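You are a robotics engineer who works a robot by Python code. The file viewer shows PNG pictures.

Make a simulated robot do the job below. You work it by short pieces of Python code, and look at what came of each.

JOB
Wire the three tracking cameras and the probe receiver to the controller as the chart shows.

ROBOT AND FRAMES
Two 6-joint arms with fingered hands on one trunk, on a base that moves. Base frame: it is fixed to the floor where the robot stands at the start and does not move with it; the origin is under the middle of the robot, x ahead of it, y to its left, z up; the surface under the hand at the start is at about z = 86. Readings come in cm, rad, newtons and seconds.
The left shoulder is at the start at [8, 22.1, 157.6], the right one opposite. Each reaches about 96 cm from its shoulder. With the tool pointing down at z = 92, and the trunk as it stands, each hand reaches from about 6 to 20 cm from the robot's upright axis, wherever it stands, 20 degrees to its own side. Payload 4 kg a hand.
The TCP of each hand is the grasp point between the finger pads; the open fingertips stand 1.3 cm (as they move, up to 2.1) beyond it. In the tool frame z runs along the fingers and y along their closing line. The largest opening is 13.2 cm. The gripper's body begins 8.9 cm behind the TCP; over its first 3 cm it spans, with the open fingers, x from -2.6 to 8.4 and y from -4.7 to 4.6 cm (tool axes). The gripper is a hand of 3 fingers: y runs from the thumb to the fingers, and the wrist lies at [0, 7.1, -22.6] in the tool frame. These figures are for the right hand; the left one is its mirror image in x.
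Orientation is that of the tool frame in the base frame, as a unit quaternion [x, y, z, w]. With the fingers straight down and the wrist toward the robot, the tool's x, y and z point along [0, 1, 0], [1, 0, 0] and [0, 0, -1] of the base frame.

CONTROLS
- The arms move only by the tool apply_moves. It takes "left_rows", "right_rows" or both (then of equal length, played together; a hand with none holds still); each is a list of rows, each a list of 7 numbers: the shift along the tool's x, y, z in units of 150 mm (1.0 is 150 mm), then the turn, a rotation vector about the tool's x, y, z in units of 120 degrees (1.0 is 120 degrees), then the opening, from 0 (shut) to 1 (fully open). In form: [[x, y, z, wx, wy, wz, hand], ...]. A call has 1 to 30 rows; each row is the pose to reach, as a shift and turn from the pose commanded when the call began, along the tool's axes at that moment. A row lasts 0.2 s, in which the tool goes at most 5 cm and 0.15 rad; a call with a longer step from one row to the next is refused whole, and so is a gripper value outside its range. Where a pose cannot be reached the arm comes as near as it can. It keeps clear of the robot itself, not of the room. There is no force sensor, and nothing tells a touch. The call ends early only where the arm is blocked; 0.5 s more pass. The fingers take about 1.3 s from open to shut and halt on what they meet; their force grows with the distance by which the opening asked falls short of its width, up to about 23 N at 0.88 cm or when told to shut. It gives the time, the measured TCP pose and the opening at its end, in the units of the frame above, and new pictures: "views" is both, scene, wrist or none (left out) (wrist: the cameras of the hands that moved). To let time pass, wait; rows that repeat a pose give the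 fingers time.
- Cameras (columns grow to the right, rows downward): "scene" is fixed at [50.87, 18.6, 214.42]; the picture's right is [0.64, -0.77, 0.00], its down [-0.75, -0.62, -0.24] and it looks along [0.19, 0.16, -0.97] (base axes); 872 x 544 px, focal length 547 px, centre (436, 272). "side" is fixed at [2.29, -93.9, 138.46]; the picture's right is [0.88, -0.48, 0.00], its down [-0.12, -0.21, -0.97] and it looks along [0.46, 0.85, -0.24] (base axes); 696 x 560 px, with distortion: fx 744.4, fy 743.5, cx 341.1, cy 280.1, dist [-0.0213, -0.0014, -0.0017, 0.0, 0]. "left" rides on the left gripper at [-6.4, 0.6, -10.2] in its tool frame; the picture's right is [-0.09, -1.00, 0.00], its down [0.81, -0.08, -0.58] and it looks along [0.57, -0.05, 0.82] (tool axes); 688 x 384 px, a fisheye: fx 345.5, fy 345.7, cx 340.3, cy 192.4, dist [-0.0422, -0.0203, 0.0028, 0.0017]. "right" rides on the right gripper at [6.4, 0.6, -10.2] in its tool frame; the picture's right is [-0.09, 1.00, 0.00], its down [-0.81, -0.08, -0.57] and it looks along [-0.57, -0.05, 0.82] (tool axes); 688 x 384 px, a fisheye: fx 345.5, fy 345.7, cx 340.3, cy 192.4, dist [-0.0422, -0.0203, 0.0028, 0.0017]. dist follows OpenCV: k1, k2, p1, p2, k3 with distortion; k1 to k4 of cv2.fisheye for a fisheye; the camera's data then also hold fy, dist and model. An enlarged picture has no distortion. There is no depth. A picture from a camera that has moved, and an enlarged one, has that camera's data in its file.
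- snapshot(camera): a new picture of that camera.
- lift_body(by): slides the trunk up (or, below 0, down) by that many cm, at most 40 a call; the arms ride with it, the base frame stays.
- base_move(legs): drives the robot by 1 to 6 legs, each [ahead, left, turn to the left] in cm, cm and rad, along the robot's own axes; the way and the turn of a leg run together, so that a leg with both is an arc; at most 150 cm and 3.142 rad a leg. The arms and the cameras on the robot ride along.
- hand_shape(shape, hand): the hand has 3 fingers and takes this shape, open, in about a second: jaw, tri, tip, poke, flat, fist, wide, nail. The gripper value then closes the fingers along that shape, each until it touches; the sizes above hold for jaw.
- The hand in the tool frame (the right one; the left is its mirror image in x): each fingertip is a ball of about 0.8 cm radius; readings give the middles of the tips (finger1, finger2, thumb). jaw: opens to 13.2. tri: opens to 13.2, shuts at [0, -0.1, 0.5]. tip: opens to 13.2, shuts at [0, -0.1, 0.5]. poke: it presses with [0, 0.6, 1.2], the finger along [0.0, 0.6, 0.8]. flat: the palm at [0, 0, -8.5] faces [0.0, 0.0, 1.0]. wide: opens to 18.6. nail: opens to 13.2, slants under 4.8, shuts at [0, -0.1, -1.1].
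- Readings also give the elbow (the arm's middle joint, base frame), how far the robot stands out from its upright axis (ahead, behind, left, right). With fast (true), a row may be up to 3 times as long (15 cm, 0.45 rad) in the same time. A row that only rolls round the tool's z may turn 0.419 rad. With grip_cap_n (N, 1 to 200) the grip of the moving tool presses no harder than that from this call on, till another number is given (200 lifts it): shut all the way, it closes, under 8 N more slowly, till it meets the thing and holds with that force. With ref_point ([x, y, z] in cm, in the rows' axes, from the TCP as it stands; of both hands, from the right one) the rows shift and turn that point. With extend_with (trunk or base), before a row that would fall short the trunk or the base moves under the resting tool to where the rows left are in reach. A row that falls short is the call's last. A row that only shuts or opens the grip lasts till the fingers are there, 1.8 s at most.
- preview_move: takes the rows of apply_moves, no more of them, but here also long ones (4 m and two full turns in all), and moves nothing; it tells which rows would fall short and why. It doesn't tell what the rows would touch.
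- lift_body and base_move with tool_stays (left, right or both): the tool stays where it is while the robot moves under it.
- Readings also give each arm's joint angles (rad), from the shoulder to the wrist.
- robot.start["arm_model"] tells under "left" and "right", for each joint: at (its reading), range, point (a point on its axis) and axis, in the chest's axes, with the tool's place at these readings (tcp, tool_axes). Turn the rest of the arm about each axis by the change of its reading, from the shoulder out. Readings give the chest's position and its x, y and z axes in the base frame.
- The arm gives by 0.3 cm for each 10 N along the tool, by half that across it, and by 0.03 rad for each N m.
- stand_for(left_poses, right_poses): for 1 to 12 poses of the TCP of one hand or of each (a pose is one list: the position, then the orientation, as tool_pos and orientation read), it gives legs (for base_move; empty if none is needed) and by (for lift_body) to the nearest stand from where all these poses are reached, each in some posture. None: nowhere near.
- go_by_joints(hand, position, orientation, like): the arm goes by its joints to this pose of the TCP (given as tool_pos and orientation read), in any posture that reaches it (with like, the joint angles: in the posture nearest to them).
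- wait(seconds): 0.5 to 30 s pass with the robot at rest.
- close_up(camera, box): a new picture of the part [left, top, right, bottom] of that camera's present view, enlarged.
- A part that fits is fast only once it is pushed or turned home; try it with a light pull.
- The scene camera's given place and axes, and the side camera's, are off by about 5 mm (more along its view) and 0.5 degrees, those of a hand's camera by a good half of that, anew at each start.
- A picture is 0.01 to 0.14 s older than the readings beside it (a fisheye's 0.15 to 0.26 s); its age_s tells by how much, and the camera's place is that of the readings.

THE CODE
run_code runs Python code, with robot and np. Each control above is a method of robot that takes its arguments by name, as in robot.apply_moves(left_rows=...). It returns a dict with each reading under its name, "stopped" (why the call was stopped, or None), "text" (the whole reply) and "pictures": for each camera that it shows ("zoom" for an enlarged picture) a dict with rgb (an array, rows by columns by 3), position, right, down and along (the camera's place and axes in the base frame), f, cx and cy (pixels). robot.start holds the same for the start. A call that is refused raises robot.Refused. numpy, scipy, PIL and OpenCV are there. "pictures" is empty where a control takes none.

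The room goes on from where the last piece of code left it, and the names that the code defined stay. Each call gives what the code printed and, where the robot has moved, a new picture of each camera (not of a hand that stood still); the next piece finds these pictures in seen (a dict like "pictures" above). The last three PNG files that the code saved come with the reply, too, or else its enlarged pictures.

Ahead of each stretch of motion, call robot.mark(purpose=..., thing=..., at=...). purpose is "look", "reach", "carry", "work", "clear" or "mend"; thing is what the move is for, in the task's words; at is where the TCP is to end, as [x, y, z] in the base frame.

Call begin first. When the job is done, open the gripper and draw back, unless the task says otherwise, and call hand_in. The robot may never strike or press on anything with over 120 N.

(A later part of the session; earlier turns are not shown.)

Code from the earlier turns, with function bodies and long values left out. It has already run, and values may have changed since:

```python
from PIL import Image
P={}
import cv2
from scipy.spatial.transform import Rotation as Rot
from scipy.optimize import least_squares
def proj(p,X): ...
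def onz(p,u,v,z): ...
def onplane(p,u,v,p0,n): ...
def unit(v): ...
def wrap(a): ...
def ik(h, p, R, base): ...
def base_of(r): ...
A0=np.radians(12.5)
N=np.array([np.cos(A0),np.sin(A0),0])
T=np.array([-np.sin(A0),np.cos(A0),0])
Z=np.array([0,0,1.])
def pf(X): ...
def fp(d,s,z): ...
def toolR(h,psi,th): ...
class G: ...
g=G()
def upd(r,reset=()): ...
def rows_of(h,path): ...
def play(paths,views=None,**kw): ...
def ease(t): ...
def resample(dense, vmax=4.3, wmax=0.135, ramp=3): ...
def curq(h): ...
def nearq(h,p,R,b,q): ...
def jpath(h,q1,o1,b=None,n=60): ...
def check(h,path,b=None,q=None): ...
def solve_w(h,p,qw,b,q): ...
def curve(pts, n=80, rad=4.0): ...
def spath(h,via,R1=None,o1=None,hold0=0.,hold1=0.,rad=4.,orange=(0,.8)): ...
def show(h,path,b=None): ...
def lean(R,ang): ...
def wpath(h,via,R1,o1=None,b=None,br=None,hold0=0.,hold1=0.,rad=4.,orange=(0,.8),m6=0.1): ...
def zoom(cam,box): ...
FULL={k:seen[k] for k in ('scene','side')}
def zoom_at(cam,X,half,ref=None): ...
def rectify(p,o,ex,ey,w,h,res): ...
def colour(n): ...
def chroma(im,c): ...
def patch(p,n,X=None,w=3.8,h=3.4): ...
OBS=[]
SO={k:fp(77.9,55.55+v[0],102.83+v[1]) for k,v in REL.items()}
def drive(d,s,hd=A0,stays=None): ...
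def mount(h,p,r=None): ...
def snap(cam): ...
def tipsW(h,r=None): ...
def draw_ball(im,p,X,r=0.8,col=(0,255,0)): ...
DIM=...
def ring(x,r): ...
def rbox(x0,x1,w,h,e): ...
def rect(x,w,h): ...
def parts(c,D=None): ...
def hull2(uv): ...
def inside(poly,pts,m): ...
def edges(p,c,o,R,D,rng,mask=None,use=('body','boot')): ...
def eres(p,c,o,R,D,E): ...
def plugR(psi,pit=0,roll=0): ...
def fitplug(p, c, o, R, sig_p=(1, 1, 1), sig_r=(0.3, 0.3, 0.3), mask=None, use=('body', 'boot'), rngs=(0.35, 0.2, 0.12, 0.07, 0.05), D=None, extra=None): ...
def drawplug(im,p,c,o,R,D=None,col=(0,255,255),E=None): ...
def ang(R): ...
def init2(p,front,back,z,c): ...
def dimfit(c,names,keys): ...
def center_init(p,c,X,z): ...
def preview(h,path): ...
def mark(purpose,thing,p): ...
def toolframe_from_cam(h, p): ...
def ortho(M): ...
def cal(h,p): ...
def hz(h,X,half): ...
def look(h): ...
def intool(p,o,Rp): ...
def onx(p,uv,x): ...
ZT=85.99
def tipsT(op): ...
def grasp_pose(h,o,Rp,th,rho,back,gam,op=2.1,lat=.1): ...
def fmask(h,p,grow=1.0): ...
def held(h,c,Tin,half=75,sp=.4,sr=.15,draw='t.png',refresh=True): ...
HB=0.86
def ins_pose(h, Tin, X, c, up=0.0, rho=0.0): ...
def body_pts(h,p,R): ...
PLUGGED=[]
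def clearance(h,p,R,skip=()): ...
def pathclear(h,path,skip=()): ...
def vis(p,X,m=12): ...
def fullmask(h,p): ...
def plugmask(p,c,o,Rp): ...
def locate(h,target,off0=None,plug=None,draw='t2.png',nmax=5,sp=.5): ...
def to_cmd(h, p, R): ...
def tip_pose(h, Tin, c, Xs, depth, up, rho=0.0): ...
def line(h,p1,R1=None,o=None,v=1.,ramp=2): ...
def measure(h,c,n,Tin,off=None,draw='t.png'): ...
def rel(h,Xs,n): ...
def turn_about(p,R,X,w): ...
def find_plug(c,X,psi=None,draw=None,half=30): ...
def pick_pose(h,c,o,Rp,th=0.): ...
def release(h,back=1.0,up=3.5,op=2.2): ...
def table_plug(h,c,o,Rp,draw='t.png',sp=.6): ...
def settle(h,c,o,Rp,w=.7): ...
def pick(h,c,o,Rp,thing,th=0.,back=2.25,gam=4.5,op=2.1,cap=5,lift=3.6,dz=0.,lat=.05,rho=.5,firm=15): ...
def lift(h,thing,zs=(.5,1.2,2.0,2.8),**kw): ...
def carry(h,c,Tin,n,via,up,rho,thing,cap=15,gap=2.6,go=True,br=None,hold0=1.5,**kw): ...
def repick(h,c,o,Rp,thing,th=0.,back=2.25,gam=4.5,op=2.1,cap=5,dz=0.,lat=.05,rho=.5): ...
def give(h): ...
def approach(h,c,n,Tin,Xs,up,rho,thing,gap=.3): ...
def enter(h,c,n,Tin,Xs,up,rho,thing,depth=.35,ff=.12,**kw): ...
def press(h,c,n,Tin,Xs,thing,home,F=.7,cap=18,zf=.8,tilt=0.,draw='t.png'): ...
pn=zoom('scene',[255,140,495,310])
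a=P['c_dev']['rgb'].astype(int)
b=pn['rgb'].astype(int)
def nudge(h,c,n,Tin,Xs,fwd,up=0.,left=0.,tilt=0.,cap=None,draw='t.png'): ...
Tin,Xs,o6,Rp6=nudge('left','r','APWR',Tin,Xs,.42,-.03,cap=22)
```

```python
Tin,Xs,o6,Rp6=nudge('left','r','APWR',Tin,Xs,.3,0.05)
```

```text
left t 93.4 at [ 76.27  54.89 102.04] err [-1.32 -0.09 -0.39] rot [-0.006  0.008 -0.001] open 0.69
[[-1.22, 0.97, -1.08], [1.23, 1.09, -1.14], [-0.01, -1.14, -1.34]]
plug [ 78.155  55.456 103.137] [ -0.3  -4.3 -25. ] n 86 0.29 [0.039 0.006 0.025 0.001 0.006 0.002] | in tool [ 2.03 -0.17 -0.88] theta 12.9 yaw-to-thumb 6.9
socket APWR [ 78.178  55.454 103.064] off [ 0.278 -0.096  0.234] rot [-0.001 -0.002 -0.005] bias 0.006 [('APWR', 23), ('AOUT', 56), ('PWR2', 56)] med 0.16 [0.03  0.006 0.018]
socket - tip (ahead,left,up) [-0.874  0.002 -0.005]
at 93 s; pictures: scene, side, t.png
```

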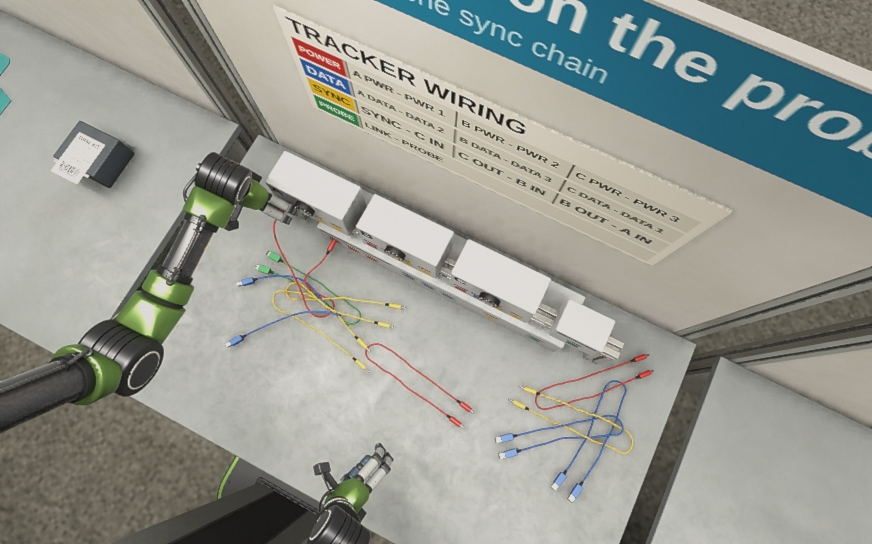

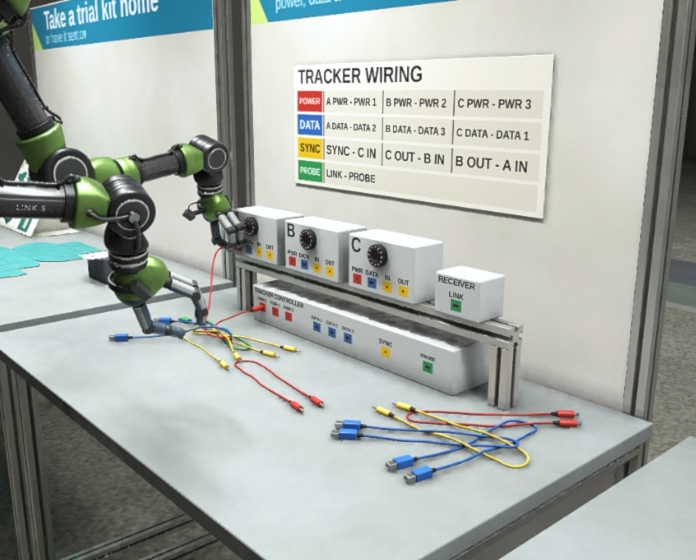

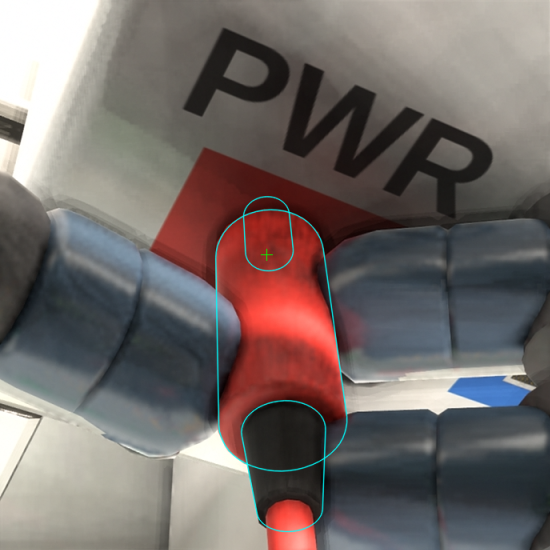

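```python
def tug(h,c,n,Tin,Xs,thing,T0=None,amt=.3):
    gv,cp=give(h);gv=N+(gv-N)*.8;p0,R0=g.cmd[h]
    t,Rt=g.last[h]['_tool'];pf_,d0=g.free
    depth=(t+Rt@(Tin[0]+Tin[1][:,0]*DIM[c]['pl'])-Xs)@N;slip=(T0[0]-Tin[0])@Tin[1][:,0] if T0 else 0.
    pn=pf_+N*(depth+slip-d0);pb=pn-gv*amt*cp/6370
    mark('work','light pull on '+thing,pb)
    play({h:[(p0+(pb-p0)*t_,R0,0.) for t_ in(.35,.7,1)]})
    out=measure(h,c,n,Tin,Xs-SO[n],draw=None);g.neutral=pn-gv*.1*cp/6370
    return out
def letgo(h,c,n,Tin,Xs,thing,op=2.1):
    p0,R0=g.cmd[h];mark('clear',thing,g.neutral)
    play({h:[(g.neutral,R0,op/13.2)]})
    if n not in PLUGGED: PLUGGED.append(n)
    return measure(h,c,n,Tin,Xs-SO[n])
T0_=(np.array([2.23,-.19,-.96]),Tin[1])
Tin,Xs,o6,Rp6=tug('left','r','APWR',Tin,Xs,'the plug in A PWR',T0_)
Tin,Xs,o6,Rp6=letgo('left','r','APWR',Tin,Xs,'red power plug in A PWR')
```

```text
left t 94.4 at [ 76.32  54.76 101.83] err [ 0.23 -0.2  -0.07] rot [-0.003 -0.     0.001] open 0.7
plug [ 78.062  55.416 103.001] [  0.1  -2.9 -25.1] n 81 0.27 [0.041 0.006 0.025 0.001 0.006 0.002] | in tool [ 2.11 -0.17 -0.94] theta 11.9 yaw-to-thumb 6.8
socket APWR [ 78.104  55.405 102.92 ] off [ 0.204 -0.145  0.09 ] rot [-0.003 -0.003 -0.005] bias 0.004 [('APWR', 25), ('AOUT', 54), ('PWR2', 56)] med 0.15 [0.033 0.006 0.018]
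socket - tip (ahead,left,up) [-0.856 -0.012 -0.036]
left t 95.2 at [ 76.46  54.95 101.74] err [ 0.23 -0.01 -0.26] rot [-0.003  0.004  0.   ] open 2.05
plug [ 78.141  55.528 102.902] [  0.5  -1.2 -25.1] n 153 0.33 [0.026 0.005 0.016 0.001 0.005 0.002] | in tool [ 2.   -0.15 -0.93] theta 10.0 yaw-to-thumb 6.4
socket APWR [ 78.153  55.521 102.846] off [ 0.253 -0.029  0.016] rot [-0.002  0.    -0.003] bias 0.011 [('APWR', 35), ('AOUT', 46), ('PWR2', 56)] med 0.22 [0.03  0.005 0.02 ]
socket - tip (ahead,left,up) [-0.889 -0.014 -0.038]
at 95 s; pictures: scene, right, left, side, t.png
```

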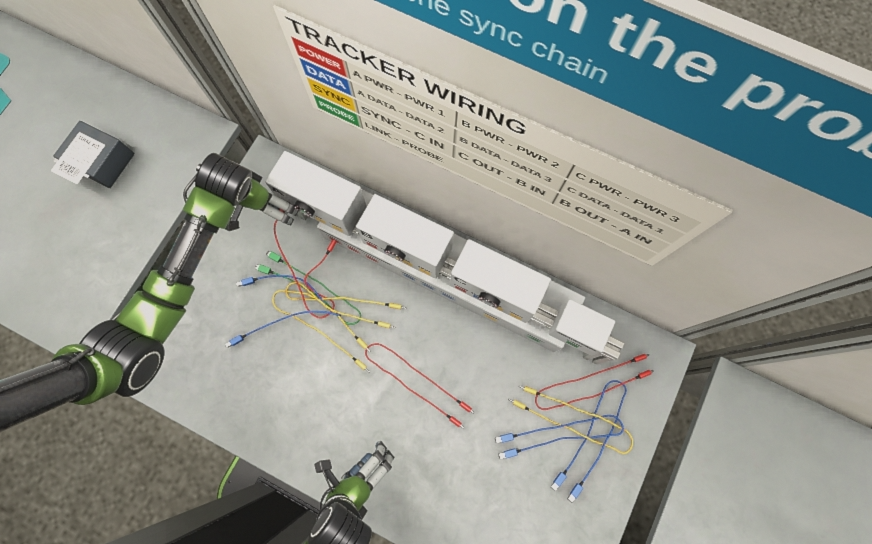

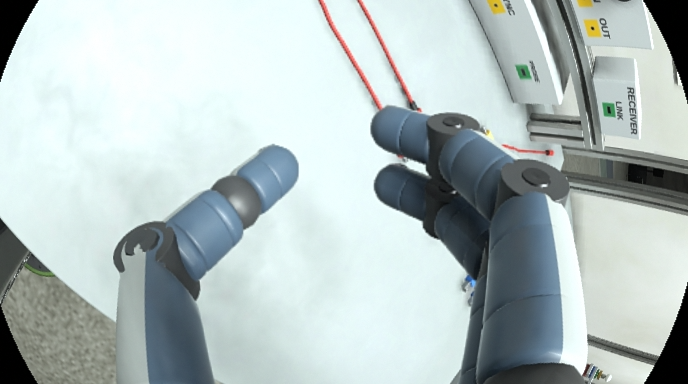

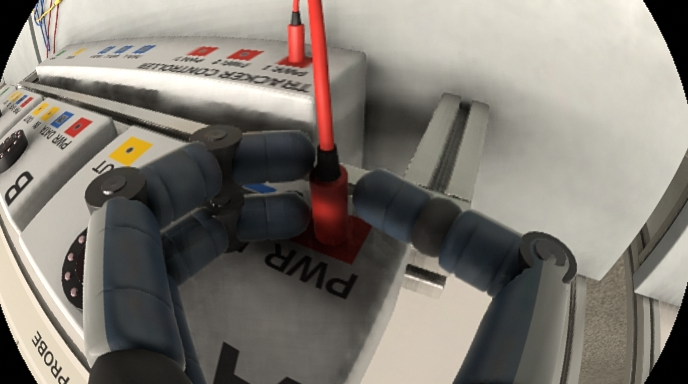

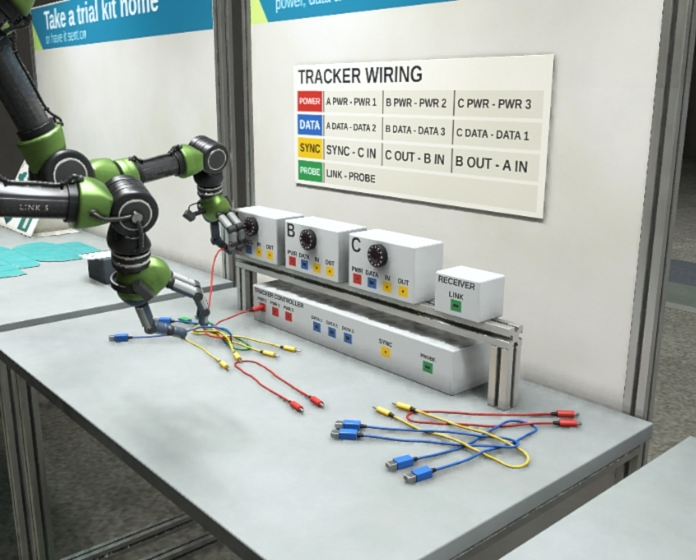

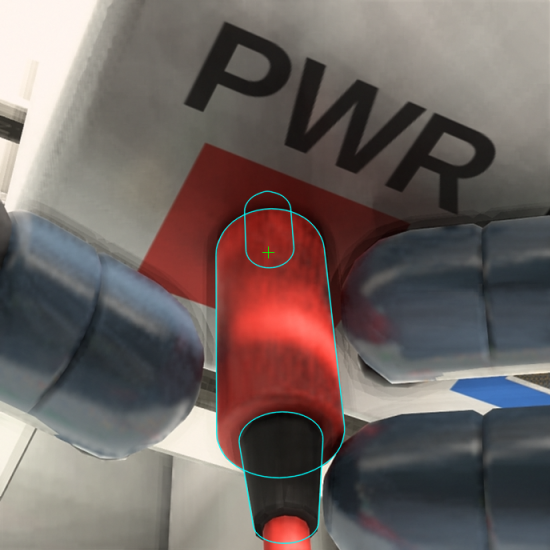

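```python
p0,R0=g.cmd['left']
pn=fp(60,64,101);Rn=toolR('left',A0+np.radians(50),np.radians(8))
path=resample(wpath('left',[p0-R0[:,2]*2.2-N*1.5,p0-R0[:,2]*4-N*6+T*3,pn],Rn,2.6/13.2,hold0=4,rad=3,orange=(.3,.8)));show('left',path);print(pathclear('left',path,['APWR']))
mark('clear','red power plug in A PWR',pn);r=play({'left':path})
SIDE0={n:onplane(dict(o_[2]),*o_[3],N*77.9,N) for n in SO for o_ in OBS if o_[0]==n and o_[1]=='side'}
def seat(n,tile=True):
    c=colour(n);X=SIDE0[n];p=zoom_at('side',X-N*1.5,22)
    ex=lambda o,R:np.r_[((o-X)@T)/.004,(o[2]-X[2])/.03]
    o,R,inf=fitplug(p,c,X.copy(),plugR(A0),sig_p=(.3,.3,.3),sig_r=(.03,.05,.02),extra=ex,rngs=(.25,.15,.08,.05))
    print(n,'gap %.3f'%((X-o)@N),ang(R),inf['n'],inf['med'])
    im=p['rgb'][100:460,120:576].copy();im2=drawplug(p['rgb'].copy(),p,c,o,R)[100:460,120:576]
    return im if tile else im2
Image.fromarray(np.hstack([seat('PWR1'),seat('APWR')])).save('t.png')
Image.fromarray(zoom('scene',[235,245,405,365])['rgb']).save('t2.png')
```

```text
left 14 rows; min margin -0.15 jump 0.12 q end [ 0.03  0.04  0.    1.72 -0.65 -2.16 -0.93] tilt max 30 zmin 101.0
{'dev': 0.84, 'lens': 1.18, 'plugs': 15.15, 'table': 15.08}
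left t 98.1 at [ 61.03  63.71 101.14] err [ 1.03 -0.29  0.14] rot [-0.217 -0.167 -0.066] open 2.53
STOPPED off
time_s: 98.1
left_tool_pos: [45.79, 75.41, 101.14]
left_orientation: [0.858, 0.493, 0.104, 0.095]
left_opening: 2.53
left_shape: nail
left_fingertips: [[-1.27, 2.09, -1.11], [1.18, 2.16, -1.05], [0.01, -2.21, -1.19]]
left_joint angles: [0.136, -0.014, 0.0, 1.829, -0.415, -2.012, -0.988]
left_elbow: [13.57, 61.77, 120.03]
left hand out of reach, approached as far as the arm can: row 12 (row 12: joint 5 at its end (1 is at the shoulder); short by 0.5 cm and 0.157 rad)
right_tool_pos: [37.04, 22.26, 101.23]
right_orientation: [0.747, 0.56, 0.314, 0.173]
right_opening: 2.68
right_shape: tip
right_fingertips: [[1.22, 2.08, 0.5], [-1.13, 2.23, 0.58], [0.01, -2.2, 0.38]]
right_joint angles: [0.155, -0.855, 0.0, 2.306, 0.279, -1.4, 0.195]
right_elbow: [-6.51, 15.94, 130.11]
left joints allow a turn about the tool's z of: [1.92, 0.0]
trunk travel left (down, up): [-82.9, 1.1]
robot x, y, heading: [7.39, 37.08, 0.208]
stands out: [51.1, 29.0, 35.6, 30.2]
chest position: [7.14, 37.4, 157.73]
chest axes: [[0.9781, 0.2083, -0.0005], [-0.2083, 0.9781, -0.0002], [0.0004, 0.0003, 1.0]]
Traceback (most recent call last):
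  File "code69", line 5, in <module>
    mark('clear','red power plug in A PWR',pn);r=play({'left':path})
                                                 ~~~~^^^^^^^^^^^^^^^
  File "code15", line 38, in play
    raise RuntimeError('stopped')
RuntimeError: stopped
at 98 s; pictures: scene, left, side
```

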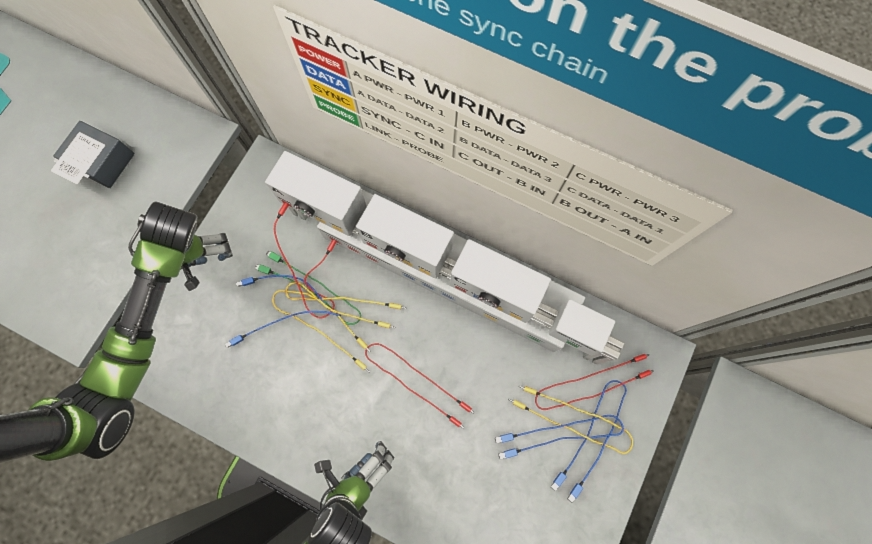

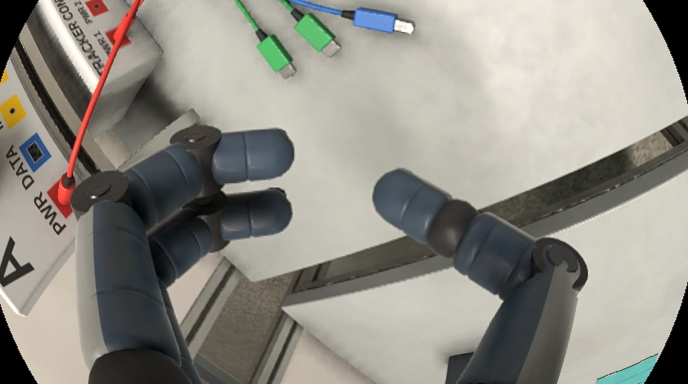

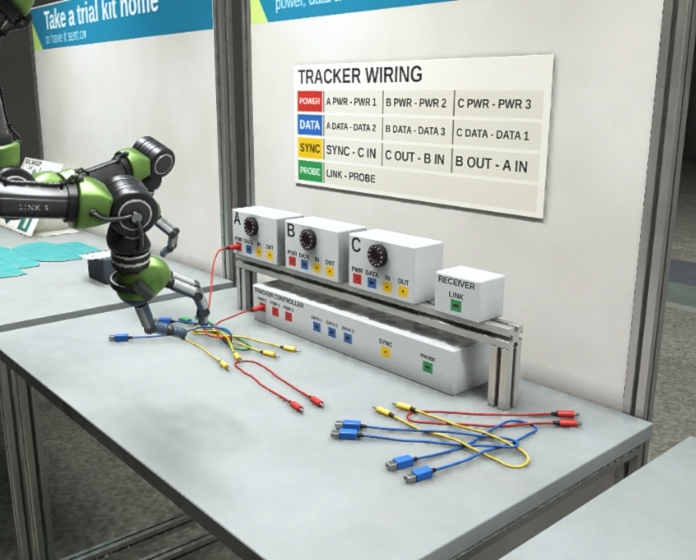

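```python
g.op['left']=2.55/13.2
def go(h,path,skip=(),**kw):
    show(h,path);cl=pathclear(h,path,skip);print(cl);m,j,q=check(h,path)
    if m[2:].min()<0.02 if len(m)>2 else False: raise RuntimeError('margin '+str(m))
    if j>.55: raise RuntimeError('jump')
    if min(v for k,v in cl.items() if k!='table')<-.05: raise RuntimeError('clearance')
    return play({h:path},**kw)
SIDE0={n:onplane(dict(o_[2]),*o_[3],N*77.9,N) for n in SO for o_ in OBS if o_[0]==n and o_[1]=='side'}
def seat(n,tile=True):
    c=colour(n);X=SIDE0[n];p=zoom_at('side',X-N*1.5,22)
    ex=lambda o,R:np.r_[((o-X)@T)/.004,(o[2]-X[2])/.03]
    o,R,inf=fitplug(p,c,X.copy(),plugR(A0),sig_p=(.3,.3,.3),sig_r=(.03,.05,.02),extra=ex,rngs=(.25,.15,.08,.05))
    print(n,'gap %.3f'%((X-o)@N),ang(R),inf['n'],inf['med'])
    im=p['rgb'][130:430,130:570].copy();im2=drawplug(p['rgb'].copy(),p,c,o,R)[130:430,130:570]
    return im if tile else im2
Image.fromarray(np.hstack([seat('PWR1'),seat('APWR')])).save('t.png')
Image.fromarray(zoom('scene',[265,262,375,342])['rgb']).save('t2.png')
Image.fromarray(zoom('side',[175,300,285,375])['rgb']).save('t3.png')
```

```text
PWR1 gap 0.005 [-0.4  2.4  0. ] 149 0.14
APWR gap -0.026 [ 0.3 -1.5  0. ] 145 0.17
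at 98 s; pictures: t.png, t2.png, t3.png
```

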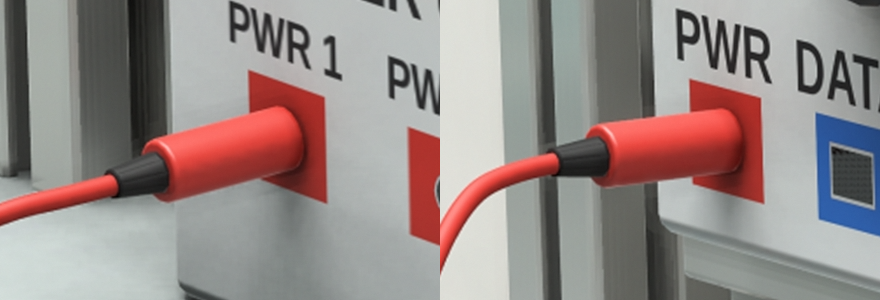

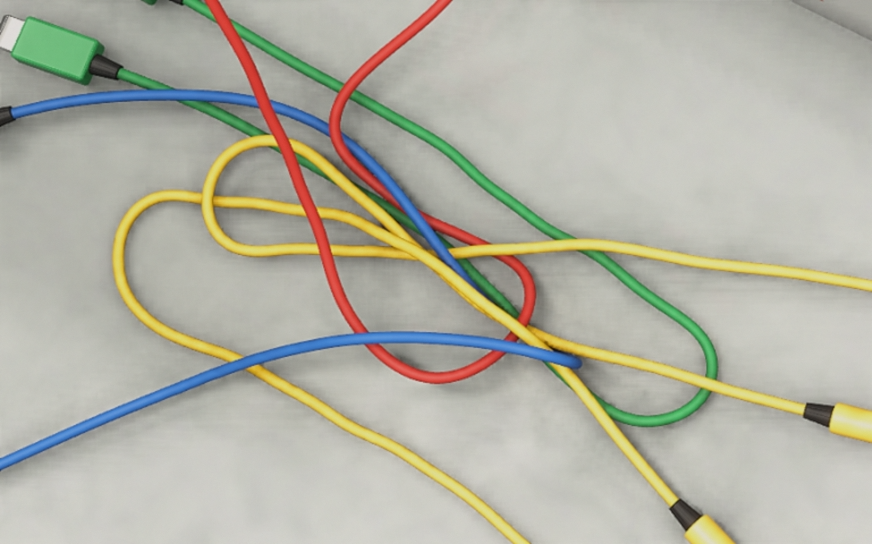

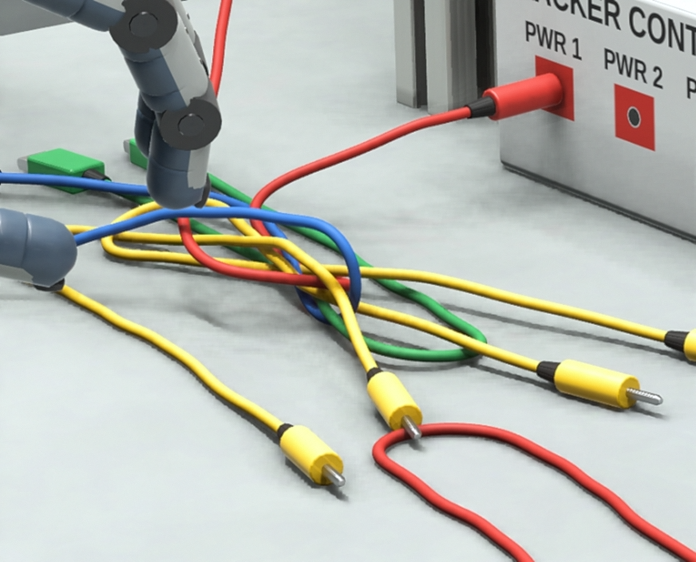

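```python
def crop(p,X,w,n=290):
    uv=proj(p,X);sc=p['f']/np.linalg.norm(X-p['position'])
    return cv2.resize(cv2.getRectSubPix(p['rgb'],(int(sc*w),int(sc*w)),tuple(map(float,uv))),(n,n),interpolation=cv2.INTER_CUBIC)
def views(Xs_,cams=('scene','side'),w=7,name='t.png'):
    Image.fromarray(np.vstack([np.hstack([crop(zoom_at(cam,X,24),X,w) for X in Xs_]) for cam in cams])).save(name)
sc_=FULL['scene'];XBb=onz(sc_,234,341,86.5);XBa=onz(sc_,245,283,86.5);XGb=onz(sc_,263,268,86.4)
print(pf(XBb),pf(XBa),pf(XGb))
views([XBb,XBa,XGb])
Image.fromarray(zoom('left',[230,0,430,110])['rgb']).save('t2.png')
```

```text
[46.225 56.315 86.5  ] [59.25  61.388 86.5  ] [64.4   59.521 86.4  ]
at 98 s; pictures: t.png, t2.png
```

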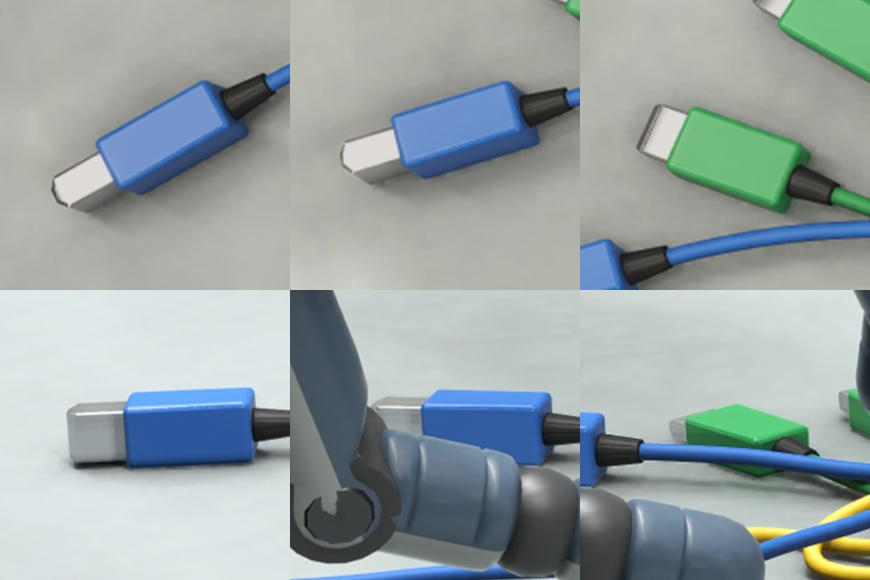

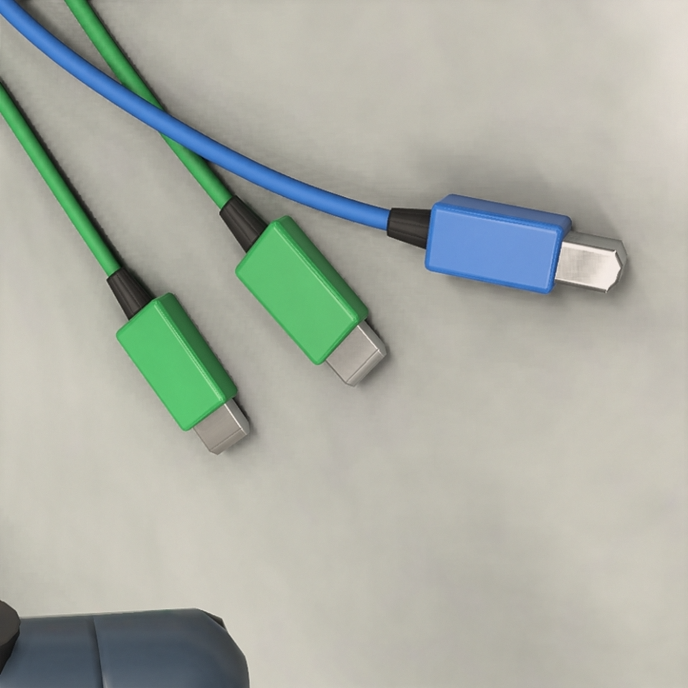

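```python
def find_box(c,X,roll,zc,draw=None,half=30):
    p=zoom_at('scene',X,half);Xc=center_init(p,c,X,zc);best_=None
    im,xs,ys=rectify(p,Xc,np.array([1.,0,0]),np.array([0,1.,0]),7,7,.04);ch=chroma(im,c);mx=im.max(2).astype(float);XX,YY=np.meshgrid(xs,ys)
    for a in np.radians(np.arange(0,360,3.)):
        l=XX*np.cos(a)+YY*np.sin(a);w=-XX*np.sin(a)+YY*np.cos(a)
        sc=np.clip(ch,0,60)[(abs(l)<1.3)&(abs(w)<.45)].mean()-.5*mx[(abs(l+1.9)<.35)&(abs(w)<.2)].mean()
        if best_ is None or sc>best_[0]: best_=(sc,a)
    R=plugR(best_[1],0,roll);o,R,inf=fitplug(p,c,Xc+R[:,0]*1.4,R,sig_p=(1,1,.03),sig_r=(.02,.02,.2))
    if draw: Image.fromarray(crop(dict(p,rgb=drawplug(p['rgb'].copy(),p,c,o,R)),o-R[:,0]*1.4,8,400)).save(draw)
    o=o+fp(.35,-.42,.1);print('scene plug',pf(o).round(2),ang(R),inf['n'],inf['med']);return o,R
for roll in(0,np.pi/2): oBb,RBb=find_box('b',XBb,roll,86.6,'t.png')
oBa,RBa=find_box('b',XBa,np.pi/2,86.6)
b=base_of(g.r)
for h in('left','right'):
    for rho in(0,8):
        pg,Rg=grasp_pose(h,oBb,RBb,0,np.radians(rho),1.5,0)
        print(h,rho,[(q.round(2),round(float(m),2)) for q,m in ik(h,pg,Rg,b)],[round(float(m),2) for q,m in ik(h,pg+Z*4,Rg,b)])
for n in('DATA1','DATA2','DATA3','PWR2','PWR3','SYNC','PROBE'):
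    for h in('left','right'):
        pe=SO[n]-2.2*N-Z*.9,toolR(h,A0-np.radians(5)*(1 if h=='left' else -1),np.radians(6))
        print(n,h,[round(float(m),2) for q,m in ik(h,pe[0]+N*.8,pe[1],b)],clearance(h,*pe))
```

```text
scene plug [45.82 56.15 86.7 ] [147.4  -0.2  -6.3] 171 1.07
scene plug [45.93 56.07 86.7 ] [144.3 -10.4  79.6] 172 0.19
scene plug [59.32 61.4  86.7 ] [131.6  -9.3  80.7] 166 0.18
left 0 [(array([ 0.18, -0.22,  0.  ,  1.54,  0.49, -1.83,  0.78]), 0.18), (array([ 0.18, -0.22,  0.  ,  1.54, -2.65,  1.83, -2.36]), 0.18)] [0.07, 0.07]
left 8 [(array([ 0.1 , -0.28,  0.  ,  1.62,  0.42, -1.71,  0.84]), 0.29), (array([ 0.1 , -0.28,  0.  ,  1.62, -2.72,  1.71, -2.3 ]), 0.14)] [0.19, 0.15]
right 0 [(array([-1.09,  0.18,  0.  ,  1.1 , -0.16, -0.6 , -2.91]), 0.09), (array([-1.09,  0.18,  0.  ,  1.1 ,  2.99,  0.6 ,  0.23]), -0.12)] [0.06, -0.15]
right 8 [(array([-1.08,  0.27,  0.  ,  1.01, -0.1 , -0.73, -2.96]), 0.04), (array([-1.08,  0.27,  0.  ,  1.01,  3.04,  0.73,  0.18]), -0.18)] [0.02, -0.19]
DATA1 left [] {'dev': 0.38, 'lens': 0.99, 'plugs': 13.27, 'table': 3.04}
DATA1 right [0.09, 0.09] {'dev': 0.38, 'lens': -0.09, 'plugs': 13.95, 'table': 3.04}
DATA2 left [] {'dev': 0.38, 'lens': 2.42, 'plugs': 18.16, 'table': 3.04}
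DATA2 right [0.3, 0.3] {'dev': 0.38, 'lens': -0.3, 'plugs': 18.83, 'table': 3.04}
DATA3 left [] {'dev': 0.38, 'lens': -0.15, 'plugs': 23.1, 'table': 3.04}
DATA3 right [0.41, 0.41] {'dev': 0.38, 'lens': 0.99, 'plugs': 23.76, 'table': 3.04}
PWR2 left [0.1, 0.1] {'dev': 0.38, 'lens': 1.7, 'plugs': 0.97, 'table': 3.04}
PWR2 right [] {'dev': 0.38, 'lens': -0.28, 'plugs': 0.42, 'table': 3.04}
PWR3 left [] {'dev': 0.38, 'lens': -0.27, 'plugs': 4.16, 'table': 3.04}
PWR3 right [] {'dev': 0.38, 'lens': 1.63, 'plugs': 4.8, 'table': 3.04}
SYNC left [] {'dev': 0.38, 'lens': 0.99, 'plugs': 34.02, 'table': 3.04}
SYNC right [0.49, 0.47] {'dev': 0.38, 'lens': -0.09, 'plugs': 34.67, 'table': 3.04}
PROBE left [] {'dev': 0.38, 'lens': 8.92, 'plugs': 44.97, 'table': 3.04}
PROBE right [0.41, 0.41] {'dev': 0.38, 'lens': 1.63, 'plugs': 45.06, 'table': 3.04}
at 98 s; pictures: t.png
```

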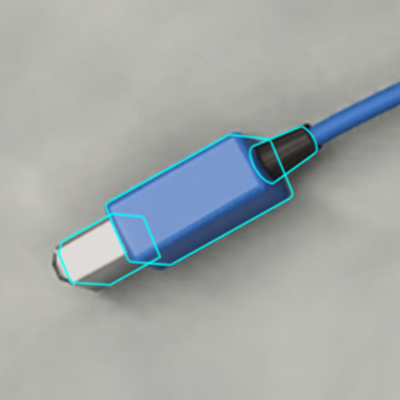

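```python
def fitplug(p,c,o,R,sig_p=(1,1,1),sig_r=(.3,.3,.3),mask=None,use=('body','boot'),rngs=(.35,.2,.12,.07,.05),D=None,extra=None):
    # priors: sig_p along the base axes, sig_r = (roll, pitch, yaw)
    x=np.zeros(6);sg=np.r_[sig_p,sig_r].astype(float)
    if c in 'ry': sg[3]=1e-3
    u=R[:,0];v=unit(np.cross(Z,u));B=np.stack([u,v,np.cross(u,v)],1)
    get=lambda x:(o+x[:3]+1.4*(Rot.from_rotvec(B@x[3:]).as_matrix()@u-u),Rot.from_rotvec(B@x[3:]).as_matrix()@R)
    for rng in rngs:
        E=edges(p,c,*get(x),D,rng,mask,use);w=np.ones(len(eres(p,c,*get(x),D,E)))
        for it in range(3):
            f=lambda x:np.r_[eres(p,c,*get(x),D,E)*w/2.,x/sg,extra(*get(x)) if extra else []]
            s=least_squares(f,x,x_scale=[.1]*3+[.03]*3,max_nfev=15);x=s.x
            e=eres(p,c,*get(x),D,E);k=max(.7,1.5*np.median(np.abs(e))) if len(e) else 1;w=1/np.sqrt(1+(e/k)**2)
    cov=np.linalg.inv(s.jac.T@s.jac)
    return (*get(x),dict(n=len(e),med=round(float(np.median(np.abs(e))),2),sd=np.sqrt(np.diag(cov)).round(3),E=E))
def ang(R):
    u=R[:,0];v=unit(np.cross(Z,u));w=np.cross(u,v)
    return np.degrees([wrap(np.arctan2(u[1],u[0])-A0),np.arcsin(u[2]),np.arctan2(R[:,1]@w,R[:,1]@v)]).round(1)
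oBb,RBb=find_box('b',XBb,np.pi/2,86.65,'t.png');oBa,RBa=find_box('b',XBa,np.pi/2,86.65)
Xh=onz(sc_,330,318,87)
Image.fromarray(np.hstack([crop(zoom_at('scene',Xh,32),Xh,14,436),crop(zoom_at('side',Xh,36),Xh,14,436)])).save('t2.png')
```

```text
scene plug [45.83 56.11 86.75] [147.6  -0.1  90.7] 173 0.18
scene plug [59.24 61.45 86.75] [134.8  -0.1  90.5] 166 0.16
at 98 s; pictures: t.png, t2.png
```

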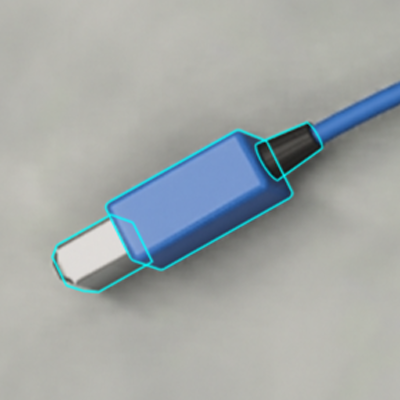

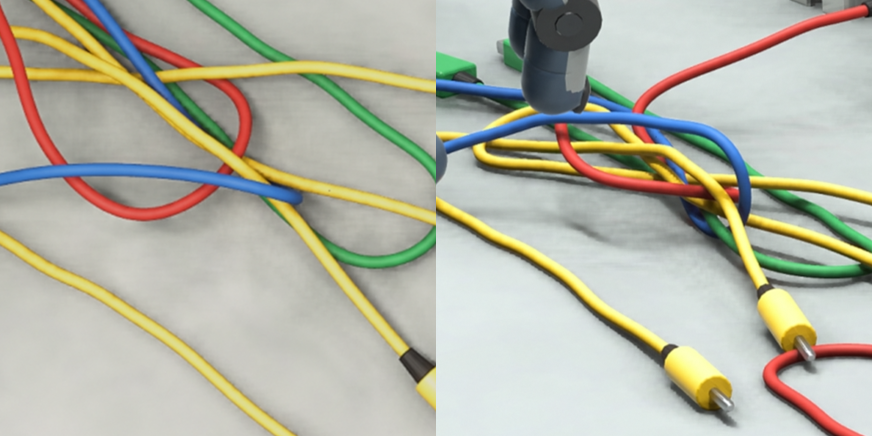

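```python
def table_plug(h,c,o,Rp,draw='t.png',sp=.6,zc=None,sroll=.05,recentre=True,sz=.2):
    look(h);pz=hz(h,o-Rp[:,0]*1.2,85);zc=zc or ZT+DIM[c]['h']
    Xc=center_init(pz,c,o-Rp[:,0]*1.4,zc) if recentre else o-Rp[:,0]*1.4
    o,Rp,inf=fitplug(pz,c,Xc+Rp[:,0]*1.4,Rp,sig_p=(sp,sp,sz),sig_r=(sroll,.06,.2),mask=fmask(h,pz));print('table plug',pf(o).round(2),ang(Rp),inf['n'],inf['med'],'in tool',intool(pz,o,Rp)[0].round(2),'tool-cmd',pf(pz['_tool'][0]-g.cmd[h][0]).round(2))
    if draw: Image.fromarray(cv2.resize(drawplug(pz['rgb'].copy(),pz,c,o,Rp)[::-1,::-1],None,fx=.7,fy=.7,interpolation=cv2.INTER_AREA)).save(draw)
    return o,Rp
pg,Rg=grasp_pose('left',oBb,RBb,0,np.radians(.5),1.4,0,lat=.5)
path=resample(wpath('left',[pg+Z*7,pg+Z*2.4],Rg,3.2/13.2,hold1=2.5,rad=4,m6=.08))
mark('reach','blue data plug lying on its side',pg+Z*1.2)
go('left',path)
oBb,RBb=table_plug('left','b',oBb,RBb,zc=ZT+.745)
```

```text
left 17 rows; min margin 0.02 jump 0.16 q end [ 0.18 -0.26  0.    1.65  0.52 -1.86  0.87] tilt max 28 zmin 88.2
{'dev': 13.87, 'lens': 15.8, 'plugs': 12.45, 'table': 2.45}
left t 102.8 at [46.89 54.97 88.06] err [ 0.11 -0.02 -0.12] rot [0.    0.002 0.002] open 3.17
table plug [46.14 56.01 86.89] [147.6  -3.2  90.3] 185 0.48 in tool [1.18 0.52 1.22] tool-cmd [ 0.08 -0.06 -0.08]
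at 103 s; pictures: scene, left, side, t.png
```

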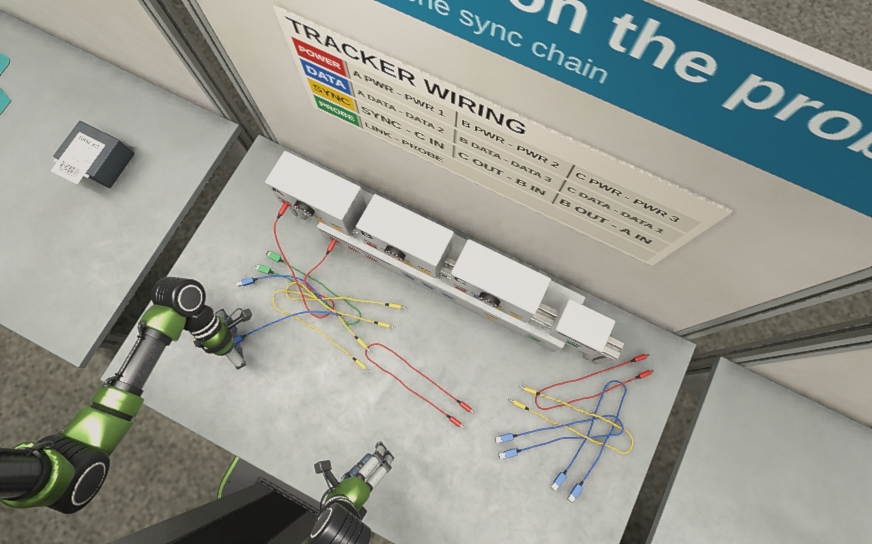

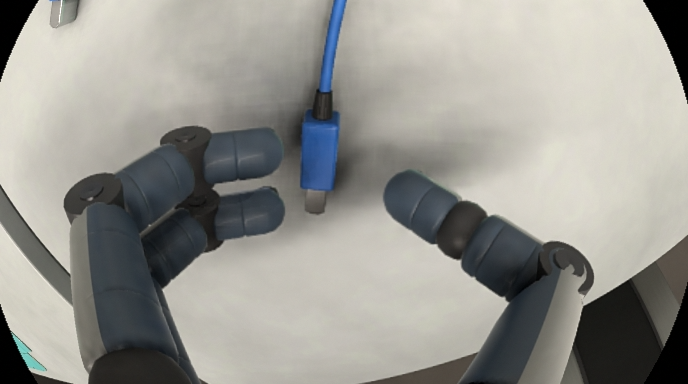

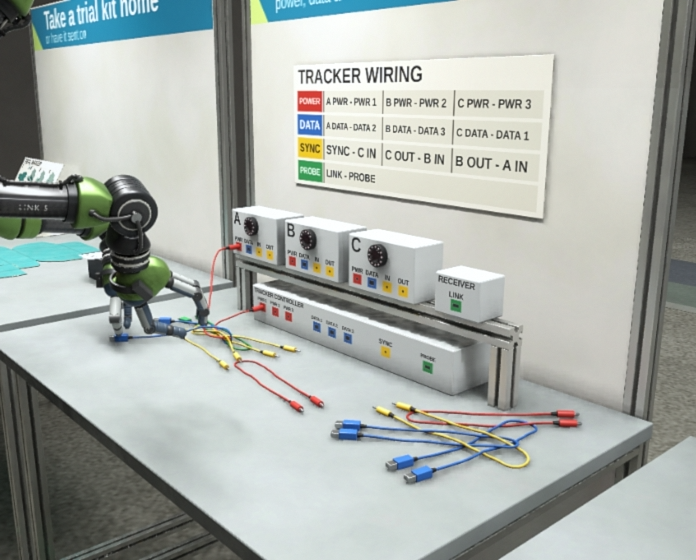

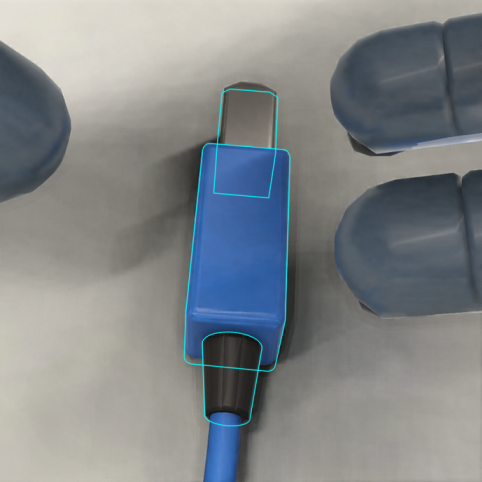

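```python
import inspect
names=['ray','proj','onz','onplane','tri','zoom','zoom_at','snap','look','hz','cal','crop','views','fitplug','drawplug','plugR','ang','center_init','find_plug','find_box','table_plug','settle','intool','held','locate','measure','seat','ik','fk','margin','best','mkbase','base_of','toolR','lean','resample','spath','wpath','jpath','line','check','show','play','go','drive','upd','clearance','pathclear','body_pts','mark','to_cmd','turn_about','grasp_pose','pick_pose','pick','repick','lift','ins_pose','tip_pose','carry','approach','enter','press','nudge','tug','letgo','give','rectify','patch']
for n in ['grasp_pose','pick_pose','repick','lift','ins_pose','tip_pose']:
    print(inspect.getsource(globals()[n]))
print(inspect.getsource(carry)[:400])
ps=snap('scene');Image.fromarray(cv2.resize(ps['rgb'],None,fx=1.6,fy=1.6,interpolation=cv2.INTER_CUBIC)).save('a.png')
pd=snap('side');Image.fromarray(cv2.resize(pd['rgb'],None,fx=1.5,fy=1.5,interpolation=cv2.INTER_CUBIC)).save('b.png')
pl=look('left');Image.fromarray(cv2.resize(pl['rgb'],None,fx=1.6,fy=1.6,interpolation=cv2.INTER_CUBIC)).save('c.png')
print(pf(oBb),ang(RBb),g.r['left_fingertips'])
```

```text
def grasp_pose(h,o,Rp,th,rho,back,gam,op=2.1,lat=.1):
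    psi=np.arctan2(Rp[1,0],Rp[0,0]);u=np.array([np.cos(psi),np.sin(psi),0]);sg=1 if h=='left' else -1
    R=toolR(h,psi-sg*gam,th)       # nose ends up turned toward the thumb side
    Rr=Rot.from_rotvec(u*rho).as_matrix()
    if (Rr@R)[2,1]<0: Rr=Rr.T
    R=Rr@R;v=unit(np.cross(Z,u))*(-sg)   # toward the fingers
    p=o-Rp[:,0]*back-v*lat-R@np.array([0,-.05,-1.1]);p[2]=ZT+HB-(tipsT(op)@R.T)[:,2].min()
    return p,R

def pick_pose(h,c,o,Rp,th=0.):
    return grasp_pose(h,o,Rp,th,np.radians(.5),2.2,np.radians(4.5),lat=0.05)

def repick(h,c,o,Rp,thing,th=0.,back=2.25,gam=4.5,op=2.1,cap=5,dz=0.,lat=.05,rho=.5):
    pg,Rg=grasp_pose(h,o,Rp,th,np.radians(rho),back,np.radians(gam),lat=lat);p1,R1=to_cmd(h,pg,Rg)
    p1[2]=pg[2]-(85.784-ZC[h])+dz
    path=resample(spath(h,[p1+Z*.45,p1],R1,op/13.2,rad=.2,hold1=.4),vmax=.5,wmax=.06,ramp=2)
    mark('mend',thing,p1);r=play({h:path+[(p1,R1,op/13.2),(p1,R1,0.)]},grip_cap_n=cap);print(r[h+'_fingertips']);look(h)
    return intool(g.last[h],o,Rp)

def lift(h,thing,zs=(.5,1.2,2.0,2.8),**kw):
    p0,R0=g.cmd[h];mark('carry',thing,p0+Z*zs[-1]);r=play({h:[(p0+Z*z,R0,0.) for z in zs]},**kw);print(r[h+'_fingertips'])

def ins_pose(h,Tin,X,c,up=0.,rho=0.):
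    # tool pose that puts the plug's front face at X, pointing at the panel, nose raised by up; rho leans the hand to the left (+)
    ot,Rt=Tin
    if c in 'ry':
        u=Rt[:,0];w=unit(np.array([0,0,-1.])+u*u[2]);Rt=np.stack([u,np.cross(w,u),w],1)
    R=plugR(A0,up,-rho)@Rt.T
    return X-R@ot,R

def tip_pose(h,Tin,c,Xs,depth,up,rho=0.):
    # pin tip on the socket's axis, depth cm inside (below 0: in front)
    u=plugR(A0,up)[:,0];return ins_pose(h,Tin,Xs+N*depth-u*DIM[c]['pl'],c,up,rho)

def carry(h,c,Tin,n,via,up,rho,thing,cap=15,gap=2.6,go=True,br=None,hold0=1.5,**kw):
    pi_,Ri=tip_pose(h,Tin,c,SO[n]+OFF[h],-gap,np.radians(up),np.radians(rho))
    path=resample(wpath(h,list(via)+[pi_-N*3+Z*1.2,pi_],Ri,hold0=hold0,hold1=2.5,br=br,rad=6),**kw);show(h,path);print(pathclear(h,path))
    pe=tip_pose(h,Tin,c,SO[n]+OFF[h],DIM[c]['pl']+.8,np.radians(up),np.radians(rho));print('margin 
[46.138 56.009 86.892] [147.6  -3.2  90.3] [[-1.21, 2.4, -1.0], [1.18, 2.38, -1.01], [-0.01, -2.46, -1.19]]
at 103 s; pictures: a.png, b.png, c.png
```

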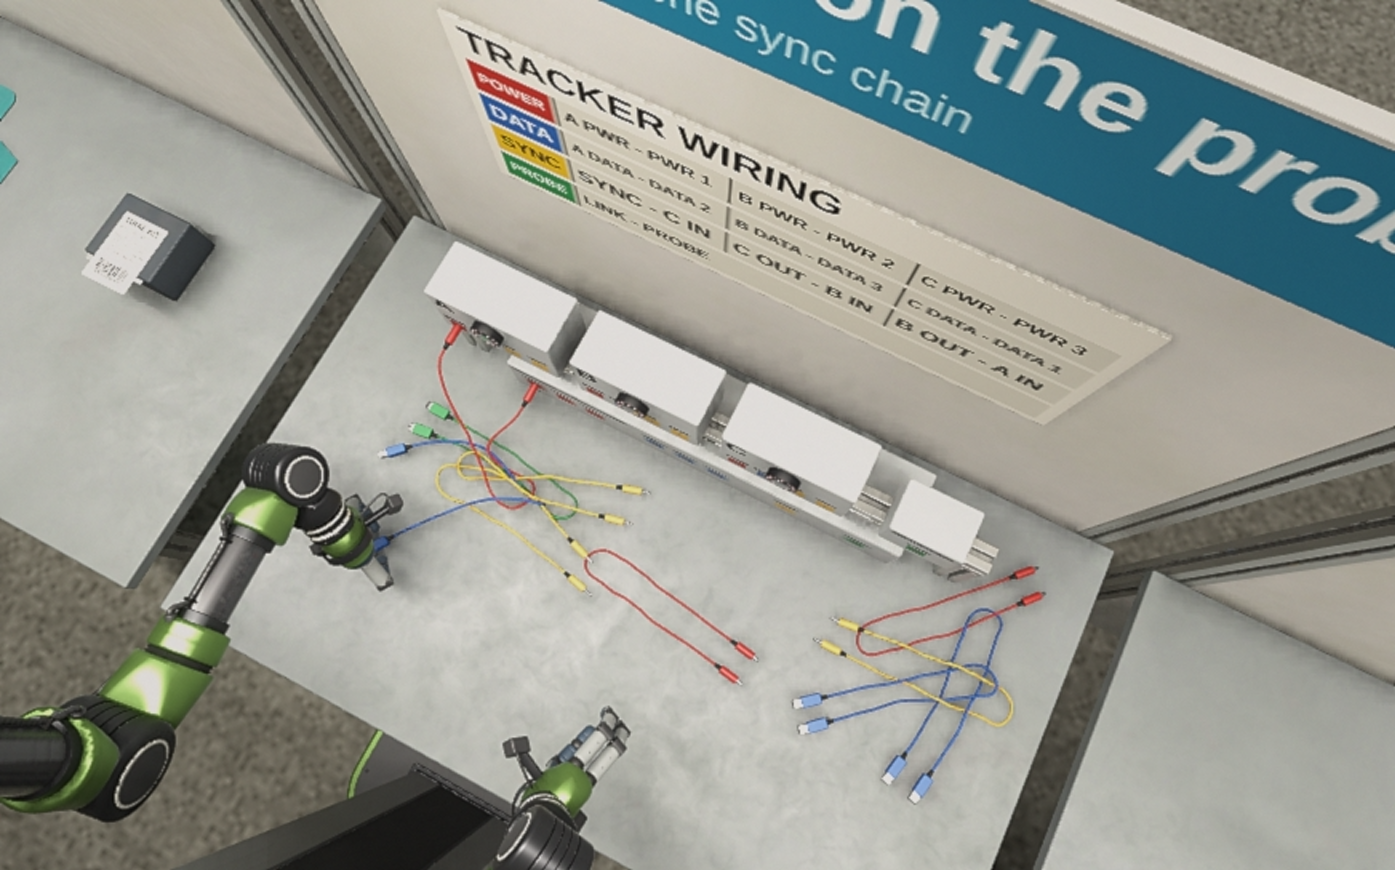

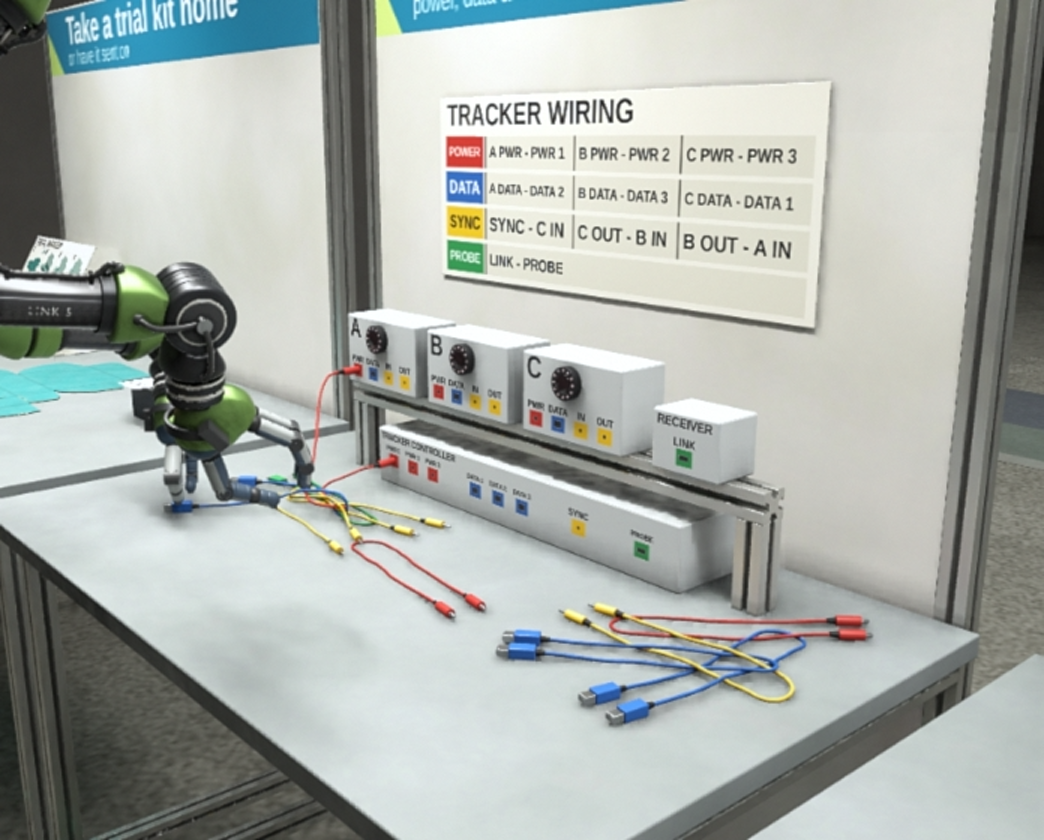

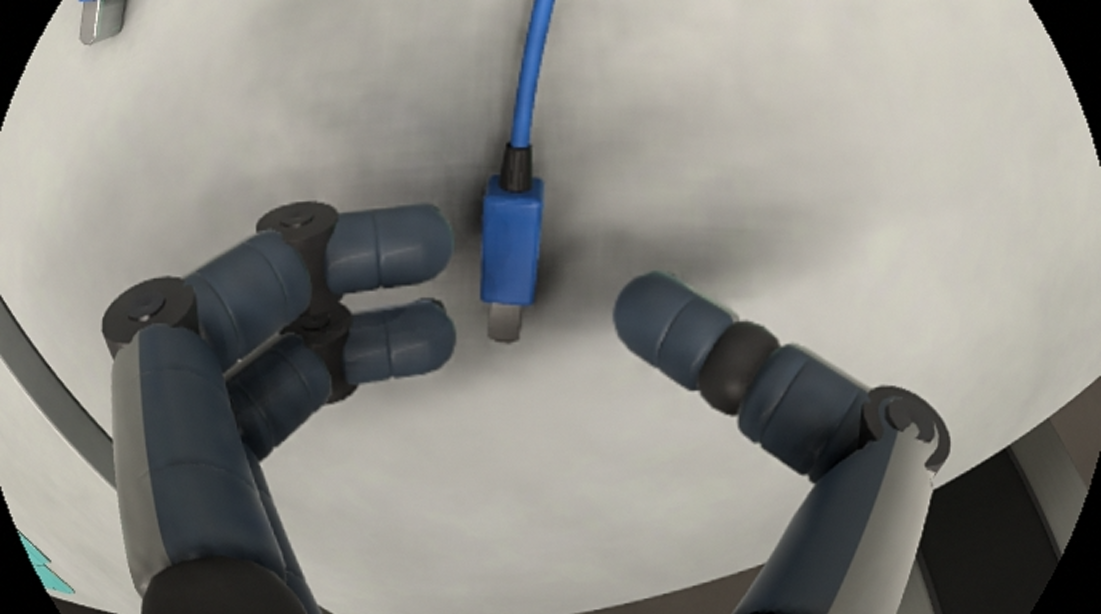

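```python
X=oBb-RBb[:,0]*1.4+Z*1.2
p=zoom_at('side',X,22);Image.fromarray(p['rgb']).save('a.png')
t,R=g.last['left']['_tool']
p=hz('left',t+R@np.array([0,1,-.2]),75);Image.fromarray(p['rgb']).save('b.png')
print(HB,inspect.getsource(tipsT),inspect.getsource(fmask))
```

```text
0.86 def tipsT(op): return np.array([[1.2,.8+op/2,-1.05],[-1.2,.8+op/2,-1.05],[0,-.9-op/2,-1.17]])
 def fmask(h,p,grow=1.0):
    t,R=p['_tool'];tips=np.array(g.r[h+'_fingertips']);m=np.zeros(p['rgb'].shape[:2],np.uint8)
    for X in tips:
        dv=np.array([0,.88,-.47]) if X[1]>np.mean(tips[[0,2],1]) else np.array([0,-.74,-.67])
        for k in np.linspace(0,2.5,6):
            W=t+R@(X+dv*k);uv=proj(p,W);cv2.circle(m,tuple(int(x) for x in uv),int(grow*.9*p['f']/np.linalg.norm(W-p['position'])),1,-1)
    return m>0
at 103 s; pictures: a.png, b.png
```

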